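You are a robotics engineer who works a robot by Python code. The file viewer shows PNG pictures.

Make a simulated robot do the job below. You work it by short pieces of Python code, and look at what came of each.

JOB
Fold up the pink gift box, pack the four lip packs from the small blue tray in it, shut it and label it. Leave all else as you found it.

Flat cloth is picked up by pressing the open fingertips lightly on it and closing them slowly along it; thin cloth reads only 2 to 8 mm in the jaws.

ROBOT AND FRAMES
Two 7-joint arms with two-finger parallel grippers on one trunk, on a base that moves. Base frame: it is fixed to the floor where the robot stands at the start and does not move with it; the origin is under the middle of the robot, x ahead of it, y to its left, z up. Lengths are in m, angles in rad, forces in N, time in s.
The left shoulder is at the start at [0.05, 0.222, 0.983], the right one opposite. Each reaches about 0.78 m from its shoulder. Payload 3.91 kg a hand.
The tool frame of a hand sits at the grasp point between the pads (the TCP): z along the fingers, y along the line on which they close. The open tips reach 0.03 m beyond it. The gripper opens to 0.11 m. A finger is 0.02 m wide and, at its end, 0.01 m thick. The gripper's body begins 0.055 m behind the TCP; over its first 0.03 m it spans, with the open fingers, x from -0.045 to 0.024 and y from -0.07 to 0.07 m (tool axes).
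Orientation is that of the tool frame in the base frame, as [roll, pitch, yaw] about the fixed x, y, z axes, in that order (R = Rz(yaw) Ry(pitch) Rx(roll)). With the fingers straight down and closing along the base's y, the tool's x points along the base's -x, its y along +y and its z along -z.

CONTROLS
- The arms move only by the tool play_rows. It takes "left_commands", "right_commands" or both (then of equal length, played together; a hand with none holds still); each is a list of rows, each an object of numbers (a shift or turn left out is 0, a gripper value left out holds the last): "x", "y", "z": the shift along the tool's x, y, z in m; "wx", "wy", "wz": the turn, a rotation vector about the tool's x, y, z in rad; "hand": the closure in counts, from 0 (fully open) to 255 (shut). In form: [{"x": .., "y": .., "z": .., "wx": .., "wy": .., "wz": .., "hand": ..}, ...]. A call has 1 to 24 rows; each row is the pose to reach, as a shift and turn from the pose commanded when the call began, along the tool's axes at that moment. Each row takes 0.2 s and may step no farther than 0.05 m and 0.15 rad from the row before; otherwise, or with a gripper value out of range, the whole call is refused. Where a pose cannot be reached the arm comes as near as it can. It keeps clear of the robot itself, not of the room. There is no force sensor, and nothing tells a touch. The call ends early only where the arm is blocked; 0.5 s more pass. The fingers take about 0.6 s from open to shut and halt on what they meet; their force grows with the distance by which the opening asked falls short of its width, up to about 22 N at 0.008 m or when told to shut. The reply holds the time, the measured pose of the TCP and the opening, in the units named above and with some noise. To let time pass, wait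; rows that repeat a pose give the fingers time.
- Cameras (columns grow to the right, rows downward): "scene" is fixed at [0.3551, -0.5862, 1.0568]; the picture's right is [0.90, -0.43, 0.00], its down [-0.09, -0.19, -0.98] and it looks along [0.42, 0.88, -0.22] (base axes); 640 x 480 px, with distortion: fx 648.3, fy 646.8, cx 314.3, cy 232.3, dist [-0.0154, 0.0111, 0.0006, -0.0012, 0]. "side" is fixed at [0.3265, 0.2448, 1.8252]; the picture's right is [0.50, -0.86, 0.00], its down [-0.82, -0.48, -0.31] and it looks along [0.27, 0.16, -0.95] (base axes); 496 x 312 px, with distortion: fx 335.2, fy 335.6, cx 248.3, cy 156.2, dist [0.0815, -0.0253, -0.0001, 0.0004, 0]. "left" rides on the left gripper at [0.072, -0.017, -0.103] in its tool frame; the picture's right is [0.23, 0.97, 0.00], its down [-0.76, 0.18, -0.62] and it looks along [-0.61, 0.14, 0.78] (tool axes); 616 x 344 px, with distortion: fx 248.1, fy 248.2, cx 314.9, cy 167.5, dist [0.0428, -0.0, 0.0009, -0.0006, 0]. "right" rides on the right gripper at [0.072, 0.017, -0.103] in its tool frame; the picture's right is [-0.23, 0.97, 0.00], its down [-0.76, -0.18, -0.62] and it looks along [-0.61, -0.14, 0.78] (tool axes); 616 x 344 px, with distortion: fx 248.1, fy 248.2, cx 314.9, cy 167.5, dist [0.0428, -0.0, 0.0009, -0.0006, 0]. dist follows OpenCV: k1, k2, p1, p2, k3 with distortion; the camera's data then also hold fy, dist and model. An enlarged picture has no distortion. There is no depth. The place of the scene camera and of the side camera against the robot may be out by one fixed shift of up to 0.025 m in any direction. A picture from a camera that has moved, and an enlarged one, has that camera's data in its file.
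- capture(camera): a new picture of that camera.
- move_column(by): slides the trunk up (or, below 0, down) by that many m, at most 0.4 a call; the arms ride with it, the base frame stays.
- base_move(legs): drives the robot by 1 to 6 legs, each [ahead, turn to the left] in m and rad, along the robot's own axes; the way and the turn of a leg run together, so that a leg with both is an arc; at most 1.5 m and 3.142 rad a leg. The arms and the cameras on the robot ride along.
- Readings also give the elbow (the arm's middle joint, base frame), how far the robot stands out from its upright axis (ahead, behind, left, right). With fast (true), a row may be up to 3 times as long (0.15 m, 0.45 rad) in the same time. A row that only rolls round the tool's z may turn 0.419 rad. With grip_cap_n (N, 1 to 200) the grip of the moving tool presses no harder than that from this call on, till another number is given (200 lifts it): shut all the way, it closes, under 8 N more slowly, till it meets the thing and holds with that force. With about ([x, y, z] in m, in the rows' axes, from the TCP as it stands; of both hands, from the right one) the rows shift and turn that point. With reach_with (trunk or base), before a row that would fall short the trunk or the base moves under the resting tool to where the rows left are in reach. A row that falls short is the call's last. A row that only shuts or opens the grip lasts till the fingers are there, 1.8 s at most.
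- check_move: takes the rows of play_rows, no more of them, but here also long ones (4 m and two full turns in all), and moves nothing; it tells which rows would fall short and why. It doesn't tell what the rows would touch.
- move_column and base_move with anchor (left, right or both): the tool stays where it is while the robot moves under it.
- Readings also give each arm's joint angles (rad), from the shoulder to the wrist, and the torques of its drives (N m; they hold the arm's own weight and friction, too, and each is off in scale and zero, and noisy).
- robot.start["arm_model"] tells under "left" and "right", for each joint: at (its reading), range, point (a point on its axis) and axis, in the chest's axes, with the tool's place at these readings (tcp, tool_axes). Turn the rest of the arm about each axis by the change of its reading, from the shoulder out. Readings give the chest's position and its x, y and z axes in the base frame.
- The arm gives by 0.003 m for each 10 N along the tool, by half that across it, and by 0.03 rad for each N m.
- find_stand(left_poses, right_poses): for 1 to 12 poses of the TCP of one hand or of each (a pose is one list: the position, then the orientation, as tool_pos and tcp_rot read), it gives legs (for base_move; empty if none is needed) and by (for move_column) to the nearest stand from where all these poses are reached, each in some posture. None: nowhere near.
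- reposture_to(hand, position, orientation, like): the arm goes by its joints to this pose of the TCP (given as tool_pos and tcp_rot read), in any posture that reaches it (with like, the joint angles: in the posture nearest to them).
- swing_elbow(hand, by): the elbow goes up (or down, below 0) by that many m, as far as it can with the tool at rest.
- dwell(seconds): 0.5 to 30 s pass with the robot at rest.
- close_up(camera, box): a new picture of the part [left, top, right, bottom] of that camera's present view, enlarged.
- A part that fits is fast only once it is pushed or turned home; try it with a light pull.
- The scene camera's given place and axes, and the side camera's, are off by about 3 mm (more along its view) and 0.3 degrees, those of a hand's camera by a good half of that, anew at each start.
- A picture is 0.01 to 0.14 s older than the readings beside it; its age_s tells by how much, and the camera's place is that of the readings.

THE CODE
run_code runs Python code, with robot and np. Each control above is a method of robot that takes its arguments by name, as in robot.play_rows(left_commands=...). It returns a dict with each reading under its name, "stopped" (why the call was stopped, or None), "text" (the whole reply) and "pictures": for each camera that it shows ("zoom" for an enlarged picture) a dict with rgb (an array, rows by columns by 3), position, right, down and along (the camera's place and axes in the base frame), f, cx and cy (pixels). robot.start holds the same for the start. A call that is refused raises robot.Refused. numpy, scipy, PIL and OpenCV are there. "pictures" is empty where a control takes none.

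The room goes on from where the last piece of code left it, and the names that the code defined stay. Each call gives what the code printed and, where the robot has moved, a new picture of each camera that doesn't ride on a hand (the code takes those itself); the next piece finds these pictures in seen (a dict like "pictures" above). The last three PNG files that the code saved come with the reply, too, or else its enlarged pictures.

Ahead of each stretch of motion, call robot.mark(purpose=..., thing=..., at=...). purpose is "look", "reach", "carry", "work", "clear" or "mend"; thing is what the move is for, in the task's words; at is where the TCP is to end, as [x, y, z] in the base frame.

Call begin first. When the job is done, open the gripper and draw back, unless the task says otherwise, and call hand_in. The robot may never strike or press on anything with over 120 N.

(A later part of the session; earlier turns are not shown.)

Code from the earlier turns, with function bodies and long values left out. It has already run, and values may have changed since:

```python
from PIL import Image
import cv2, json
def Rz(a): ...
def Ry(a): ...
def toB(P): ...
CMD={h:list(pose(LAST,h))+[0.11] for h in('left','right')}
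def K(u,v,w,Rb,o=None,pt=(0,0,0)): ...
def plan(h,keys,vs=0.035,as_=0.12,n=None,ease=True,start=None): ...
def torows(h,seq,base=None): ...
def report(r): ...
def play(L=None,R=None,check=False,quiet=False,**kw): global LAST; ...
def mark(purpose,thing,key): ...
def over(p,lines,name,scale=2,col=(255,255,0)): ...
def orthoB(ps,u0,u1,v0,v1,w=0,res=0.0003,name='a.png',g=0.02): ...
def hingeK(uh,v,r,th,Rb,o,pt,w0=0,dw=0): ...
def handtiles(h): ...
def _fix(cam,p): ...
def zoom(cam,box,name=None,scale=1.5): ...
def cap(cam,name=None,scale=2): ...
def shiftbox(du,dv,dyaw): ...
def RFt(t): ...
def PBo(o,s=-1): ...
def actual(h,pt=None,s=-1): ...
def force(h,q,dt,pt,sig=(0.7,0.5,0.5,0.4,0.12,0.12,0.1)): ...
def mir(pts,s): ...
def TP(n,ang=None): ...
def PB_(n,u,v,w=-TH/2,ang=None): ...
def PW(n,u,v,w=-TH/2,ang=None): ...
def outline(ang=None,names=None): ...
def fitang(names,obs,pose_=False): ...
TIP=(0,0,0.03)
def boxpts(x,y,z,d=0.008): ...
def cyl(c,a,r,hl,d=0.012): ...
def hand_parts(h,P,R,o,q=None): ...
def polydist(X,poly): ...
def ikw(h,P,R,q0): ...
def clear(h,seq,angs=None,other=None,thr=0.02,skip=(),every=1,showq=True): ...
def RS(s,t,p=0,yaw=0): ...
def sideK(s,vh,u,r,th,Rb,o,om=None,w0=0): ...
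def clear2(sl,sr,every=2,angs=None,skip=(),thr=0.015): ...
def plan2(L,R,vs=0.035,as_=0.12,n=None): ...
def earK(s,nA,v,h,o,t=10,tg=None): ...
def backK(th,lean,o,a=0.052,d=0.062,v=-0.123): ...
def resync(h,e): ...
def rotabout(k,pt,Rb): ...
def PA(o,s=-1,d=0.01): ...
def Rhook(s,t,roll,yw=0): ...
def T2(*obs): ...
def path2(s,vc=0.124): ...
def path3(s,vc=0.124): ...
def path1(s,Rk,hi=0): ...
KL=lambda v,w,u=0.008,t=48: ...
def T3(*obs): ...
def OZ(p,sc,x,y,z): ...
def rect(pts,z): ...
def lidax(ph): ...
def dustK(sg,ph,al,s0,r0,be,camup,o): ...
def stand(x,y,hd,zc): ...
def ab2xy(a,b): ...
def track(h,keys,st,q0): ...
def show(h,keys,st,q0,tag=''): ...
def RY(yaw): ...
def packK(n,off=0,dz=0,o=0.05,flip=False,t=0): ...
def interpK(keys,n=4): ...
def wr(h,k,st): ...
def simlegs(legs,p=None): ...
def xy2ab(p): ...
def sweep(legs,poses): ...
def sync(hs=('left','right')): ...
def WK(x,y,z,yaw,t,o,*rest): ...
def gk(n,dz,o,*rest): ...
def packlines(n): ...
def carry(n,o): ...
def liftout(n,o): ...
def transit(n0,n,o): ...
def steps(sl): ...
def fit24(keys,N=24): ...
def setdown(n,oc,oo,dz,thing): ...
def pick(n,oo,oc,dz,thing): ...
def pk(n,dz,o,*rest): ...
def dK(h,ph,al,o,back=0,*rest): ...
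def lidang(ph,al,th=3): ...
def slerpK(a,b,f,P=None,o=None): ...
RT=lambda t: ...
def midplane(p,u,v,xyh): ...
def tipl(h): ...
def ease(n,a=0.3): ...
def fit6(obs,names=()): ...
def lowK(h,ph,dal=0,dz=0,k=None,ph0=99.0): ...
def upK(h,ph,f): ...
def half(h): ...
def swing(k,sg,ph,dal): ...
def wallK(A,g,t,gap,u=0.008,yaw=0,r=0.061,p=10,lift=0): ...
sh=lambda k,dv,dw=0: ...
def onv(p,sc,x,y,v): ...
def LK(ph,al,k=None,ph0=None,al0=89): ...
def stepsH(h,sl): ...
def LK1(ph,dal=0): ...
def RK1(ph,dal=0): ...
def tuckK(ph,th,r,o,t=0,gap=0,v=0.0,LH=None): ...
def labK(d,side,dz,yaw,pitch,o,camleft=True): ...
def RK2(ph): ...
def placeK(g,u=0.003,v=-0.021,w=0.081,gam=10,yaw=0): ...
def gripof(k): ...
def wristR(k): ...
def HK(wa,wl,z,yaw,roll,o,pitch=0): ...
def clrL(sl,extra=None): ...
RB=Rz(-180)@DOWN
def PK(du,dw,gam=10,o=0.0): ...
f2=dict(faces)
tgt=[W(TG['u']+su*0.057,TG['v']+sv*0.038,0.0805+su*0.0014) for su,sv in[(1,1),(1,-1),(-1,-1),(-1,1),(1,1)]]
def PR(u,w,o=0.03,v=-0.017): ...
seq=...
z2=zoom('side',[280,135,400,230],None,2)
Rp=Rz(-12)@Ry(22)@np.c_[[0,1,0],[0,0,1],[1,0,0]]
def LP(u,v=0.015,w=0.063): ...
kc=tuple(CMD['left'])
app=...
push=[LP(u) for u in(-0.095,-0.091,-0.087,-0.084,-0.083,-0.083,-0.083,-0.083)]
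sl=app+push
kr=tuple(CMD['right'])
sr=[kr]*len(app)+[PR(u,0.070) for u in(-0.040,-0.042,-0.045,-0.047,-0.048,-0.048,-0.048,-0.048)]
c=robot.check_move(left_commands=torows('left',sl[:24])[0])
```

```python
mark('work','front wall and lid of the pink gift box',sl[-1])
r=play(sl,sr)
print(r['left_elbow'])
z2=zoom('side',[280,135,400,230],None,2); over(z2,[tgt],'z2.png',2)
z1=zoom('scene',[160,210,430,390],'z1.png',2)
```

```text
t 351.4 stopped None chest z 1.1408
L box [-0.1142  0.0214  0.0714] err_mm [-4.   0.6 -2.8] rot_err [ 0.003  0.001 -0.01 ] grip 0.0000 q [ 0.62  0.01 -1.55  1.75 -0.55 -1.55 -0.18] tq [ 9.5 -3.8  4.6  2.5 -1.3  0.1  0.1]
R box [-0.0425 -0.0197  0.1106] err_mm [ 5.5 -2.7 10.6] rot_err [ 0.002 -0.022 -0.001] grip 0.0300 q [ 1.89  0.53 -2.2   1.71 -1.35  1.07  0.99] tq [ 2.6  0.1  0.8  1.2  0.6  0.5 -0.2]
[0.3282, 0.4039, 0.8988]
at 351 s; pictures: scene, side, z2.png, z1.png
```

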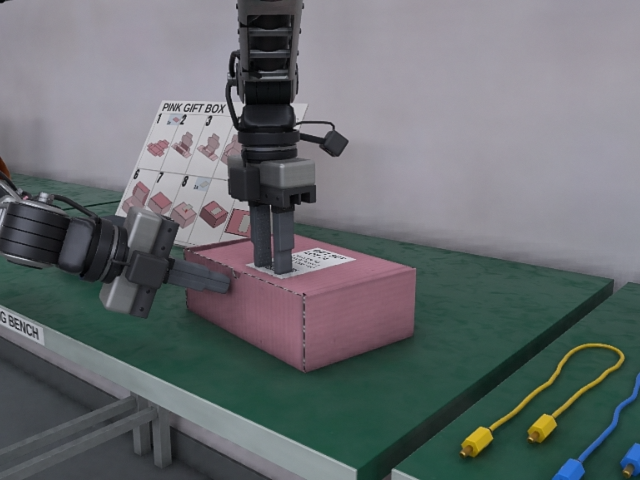

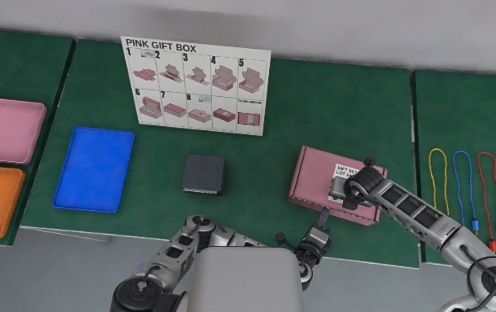

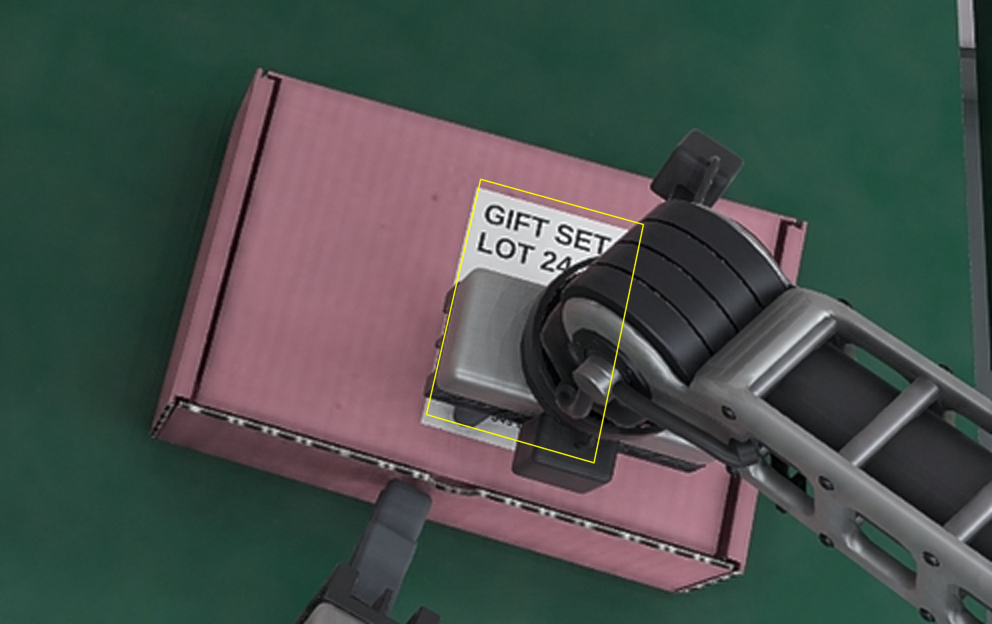

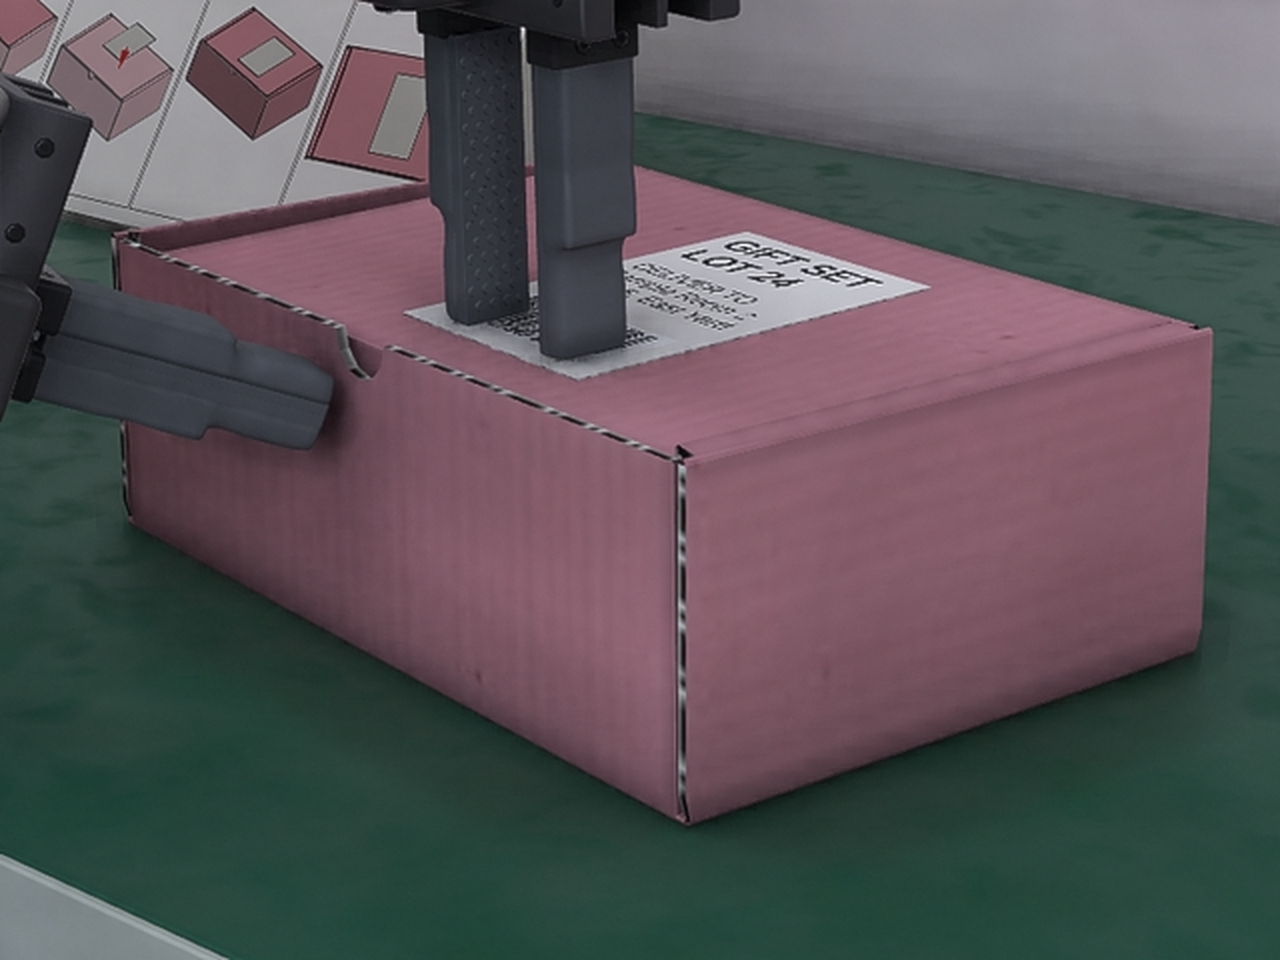

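```python
k1=LP(-0.088); k2=LP(-0.097)
sl=[LP(-0.085),k1,k2]+plan('left',[(*LP(-0.118,0.035,0.085),0.02),HK(0.175,0.085,0.985,4,0,0.07,4)],0.03,0.1,start=k2)
r1=PR(-0.043,0.088)
sr=[PR(-0.046,0.073),PR(-0.044,0.079),r1]+plan('right',[(*PR(-0.043,0.12,0.04,-0.025),0.02),K(-0.02,-0.21,0.21,RB,0.08,TIP)],0.03,0.1,start=r1)
print(len(sl),len(sr),stepsH('left',sl),stepsH('right',sr))
N=max(len(sl),len(sr)); sl+= [sl[-1]]*(N-len(sl)); sr+=[sr[-1]]*(N-len(sr))
c=robot.check_move(left_commands=torows('left',sl)[0],right_commands=torows('right',sr)[0]); print(c['text'])
if c['text'].startswith('every'):
    mark('clear','pink gift box',sr[-1])
    r=play(sl,sr)
    z2=zoom('side',[280,135,400,230],'z2.png',2)
    z1=zoom('scene',[160,210,430,390],'z1.png',2)
    zz=zoom('scene',[240,240,370,285],'zz.png',2)
```

```text
13 14 (np.float64(0.028), 0.059) (np.float64(0.029), 0.0)
every row is in reach
t 355.3 stopped None chest z 1.1402
L box [-0.1287  0.1951  0.1885] err_mm [-0.8 -0.5 -0.7] rot_err [ 0.006 -0.002 -0.008] grip 0.0694 q [ 0.71  0.58 -1.61  2.43 -0.81 -1.66 -0.2 ] tq [ 7.2  0.7  3.9  3.2 -1.4  0.1  0.1]
R box [-0.0208 -0.2121  0.2406] err_mm [-0.8 -2.1  0.6] rot_err [0.005 0.004 0.005] grip 0.0800 q [ 2.13  0.91 -2.16  1.47 -1.22  1.48  0.39] tq [ 8.6 -2.1  5.7 -2.6 -0.2 -0.  -0.1]
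at 355 s; pictures: scene, side, z2.png, z1.png, zz.png
```

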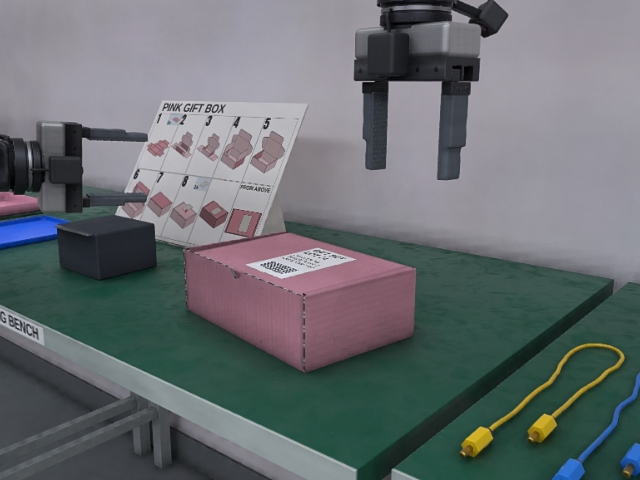

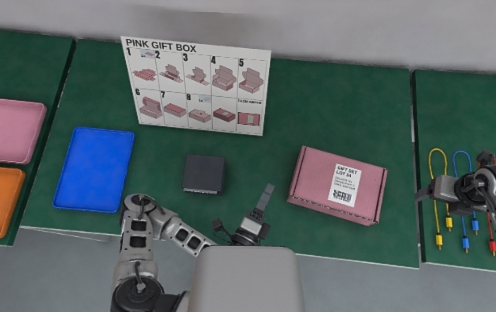

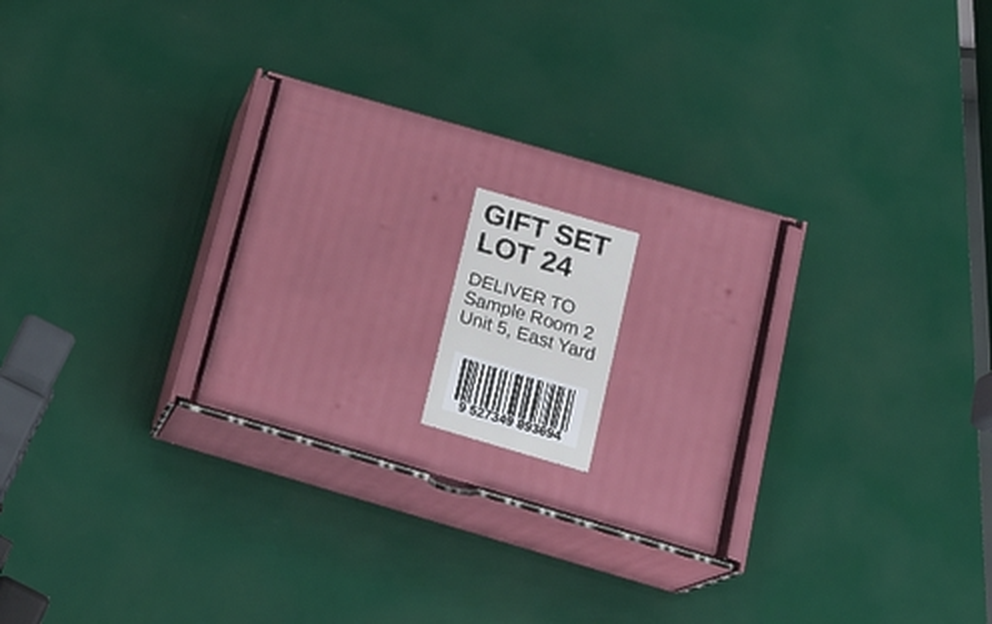

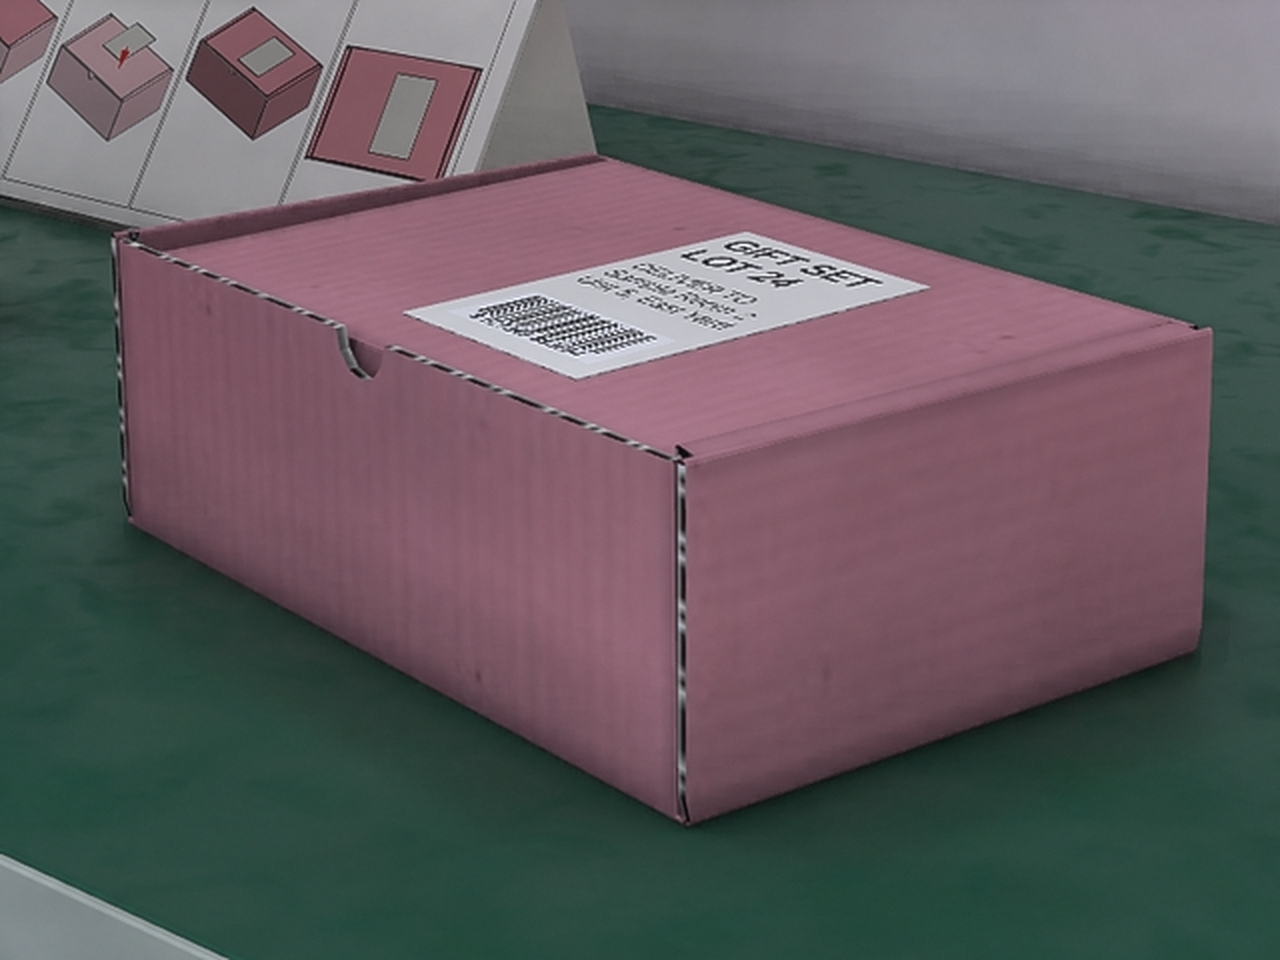

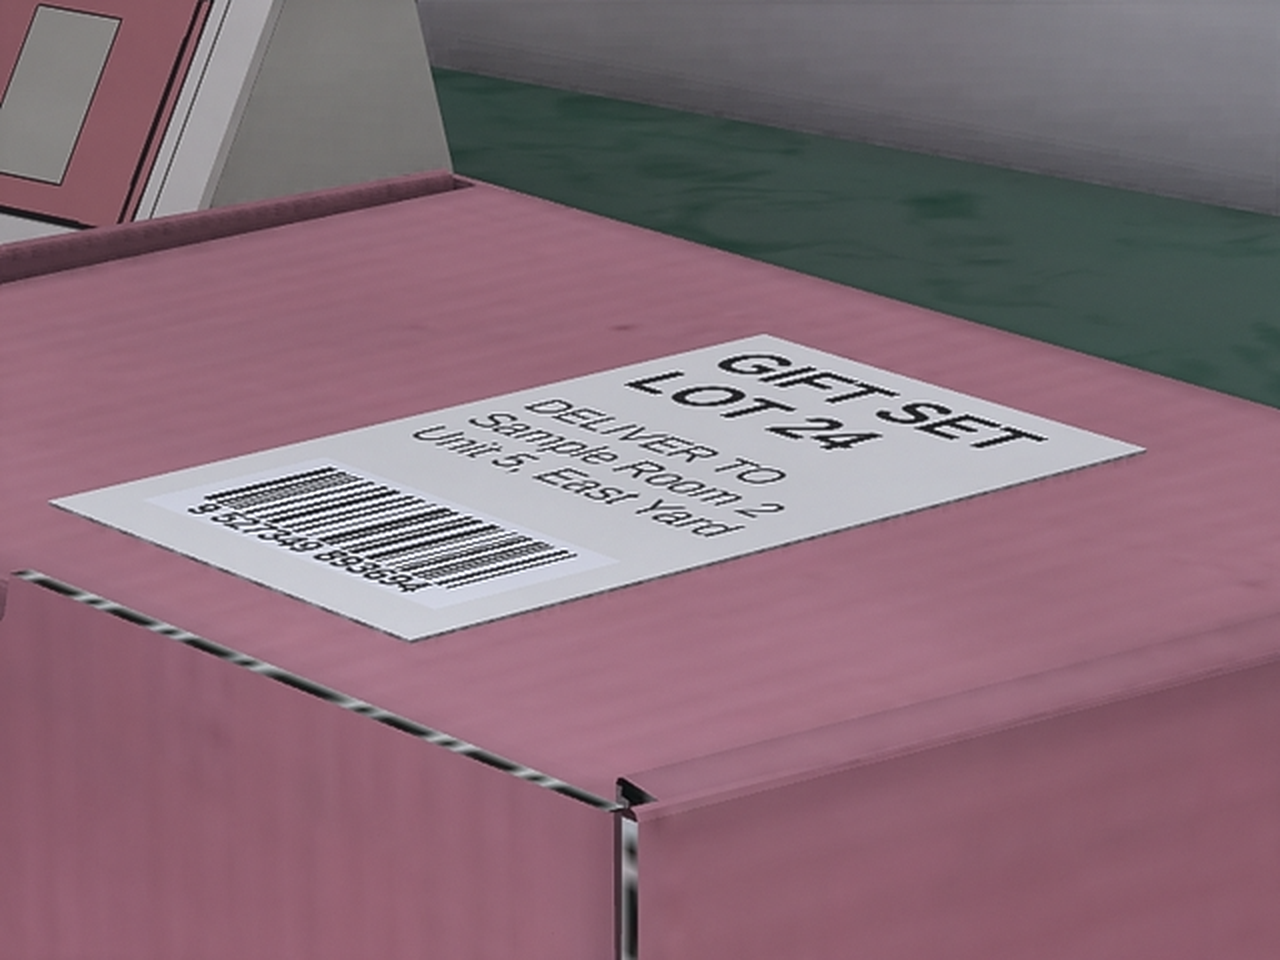

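```python
before=z1['rgb'].astype(float)
r=robot.dwell(seconds=5); LAST=r
z1=zoom('scene',[160,210,430,390],'z1.png',2)
g=lambda a:cv2.GaussianBlur(a.astype(np.float32).mean(2),(0,0),1.2)
print('max picture change',np.abs(g(z1['rgb'])-g(before)).max().round(1))
lab=np.array([toB(OZ(z2,2,x,y,0.7825+w)) for x,y,w in[(477,188,0.0817),(639,233,0.0817),(589,472,0.079),(421,423,0.079)]])
bx=np.array([toB(OZ(z2,2,x,y,0.7825+0.085)) for x,y in[(175,398),(258,68),(744,573),(807,223)]])
print('label centre against box centre mm',((lab.mean(0)-bx.mean(0))*1000).round(1)[:2],'yaw',np.degrees(np.arctan2(*(lab[0]+lab[1]-lab[2]-lab[3])[[1,0]])).round(1))
s0=robot.start['pictures']; pa=robot.capture(camera='side')['pictures']['side']['rgb']; pb=robot.capture(camera='scene')['pictures']['scene']['rgb']
Image.fromarray(cv2.resize(np.vstack([s0['side']['rgb'],pa]),None,fx=2,fy=2,interpolation=cv2.INTER_CUBIC)).save('cmp1.png')
Image.fromarray(np.hstack([s0['scene']['rgb'],pb])).save('cmp2.png')
```

```text
max picture change 8.2
label centre against box centre mm [ -1.3 -19. ] yaw -0.2
at 360 s; pictures: scene, side, z1.png, cmp1.png, cmp2.png
```

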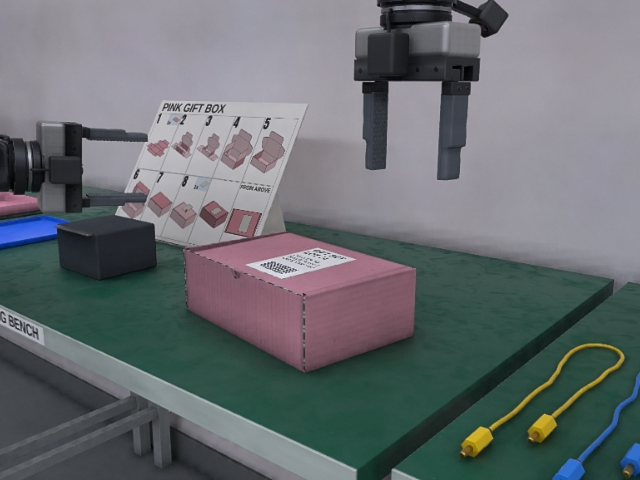

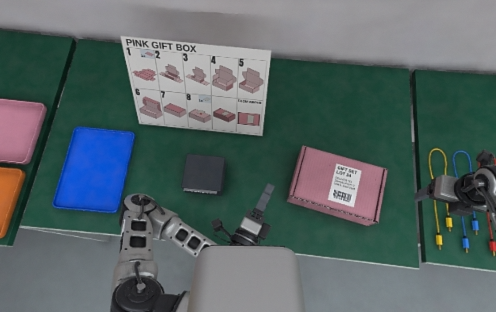

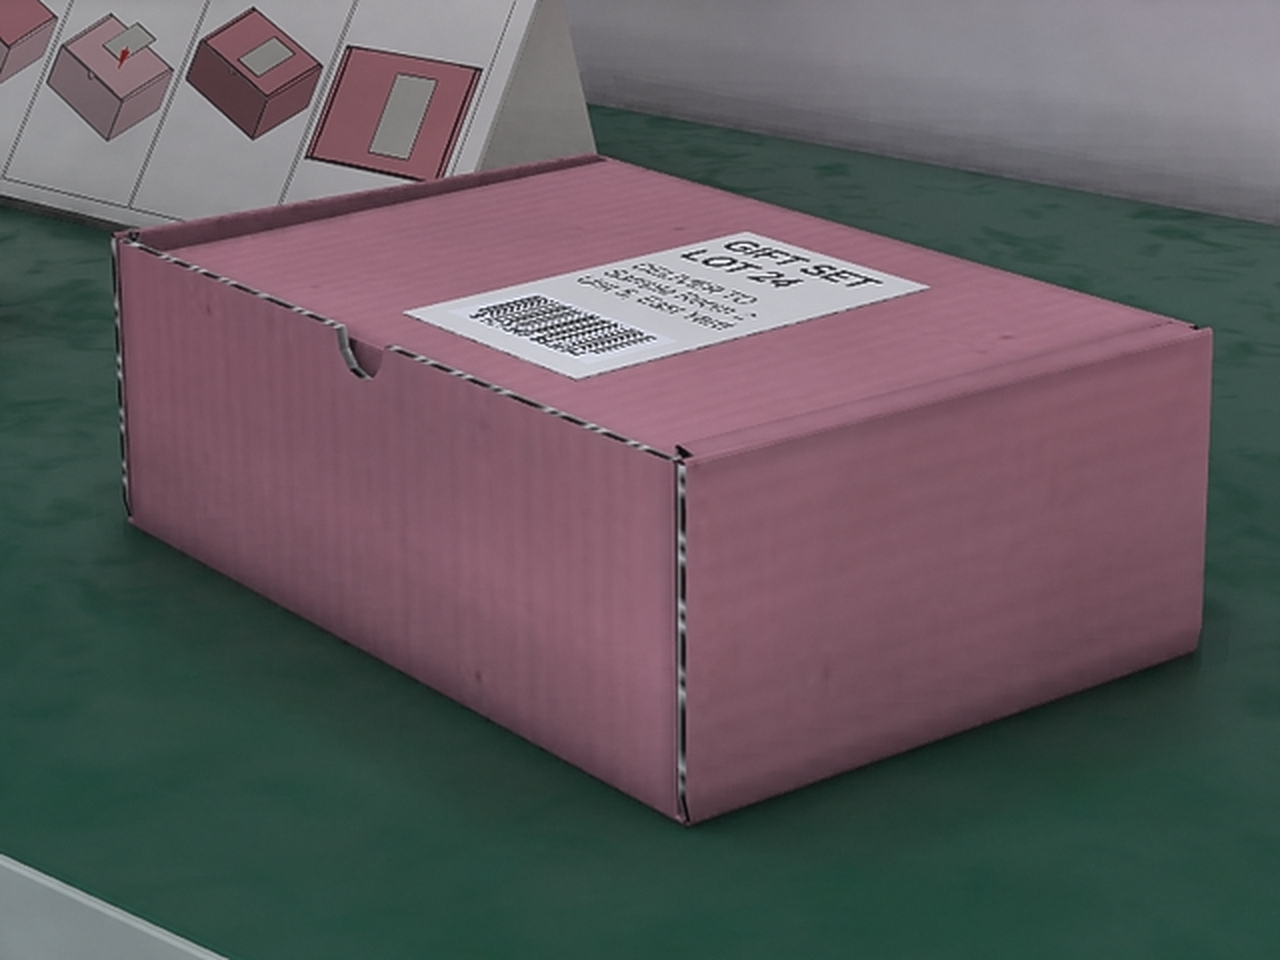

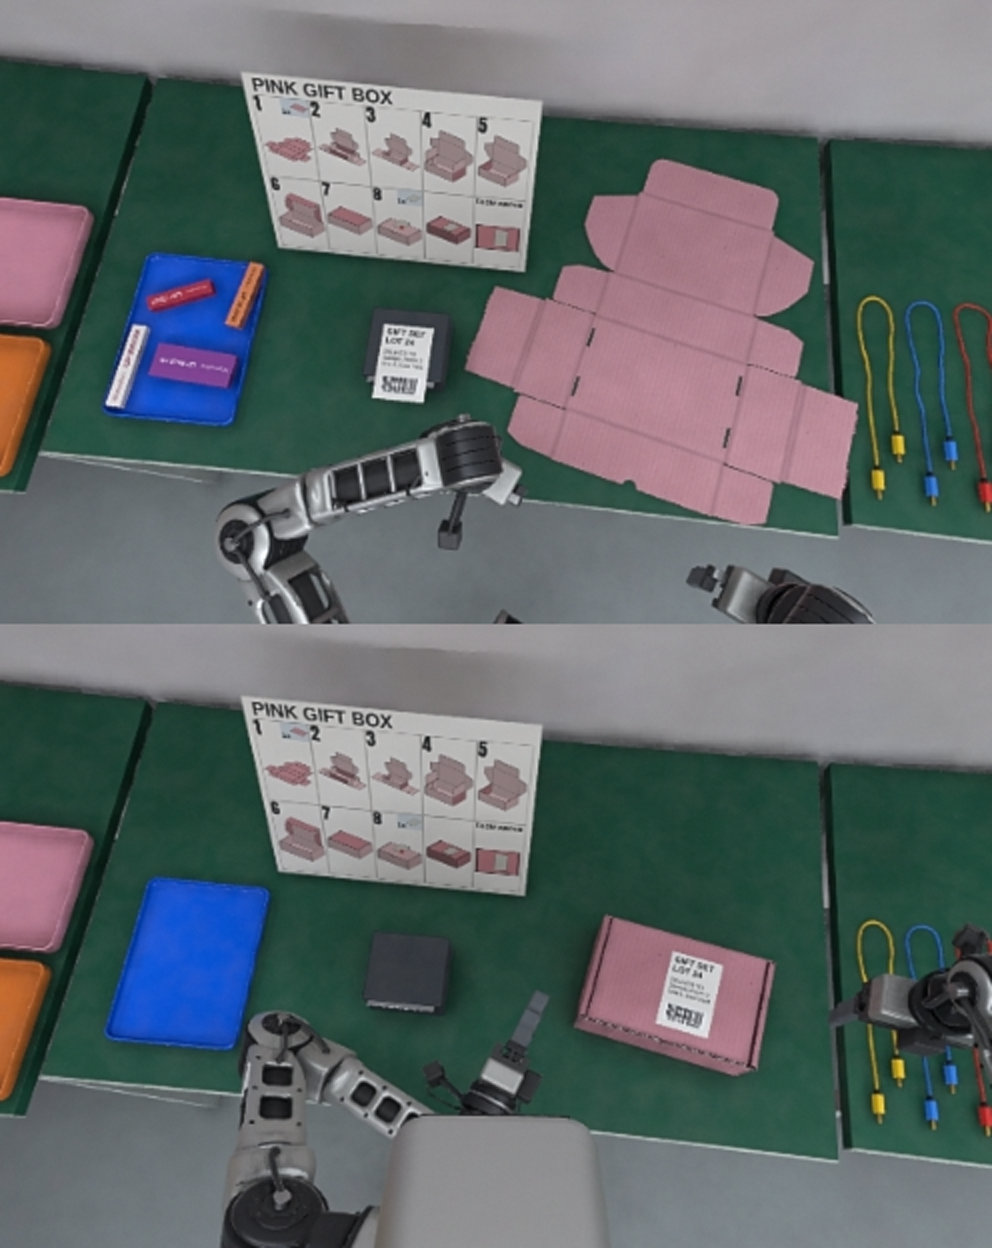

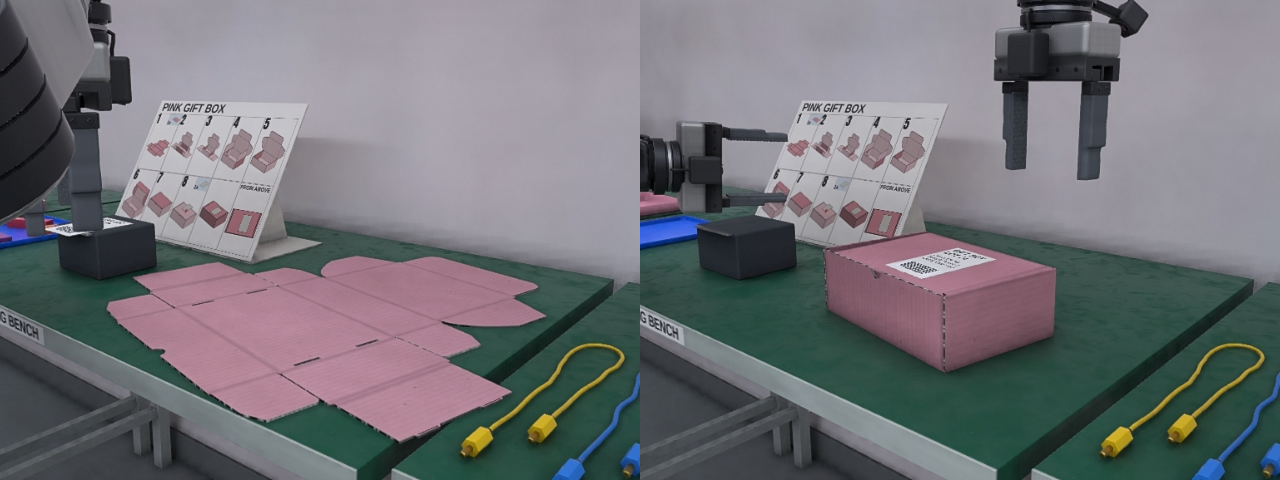

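Request:
hand_in()

```text
Handed in.
```

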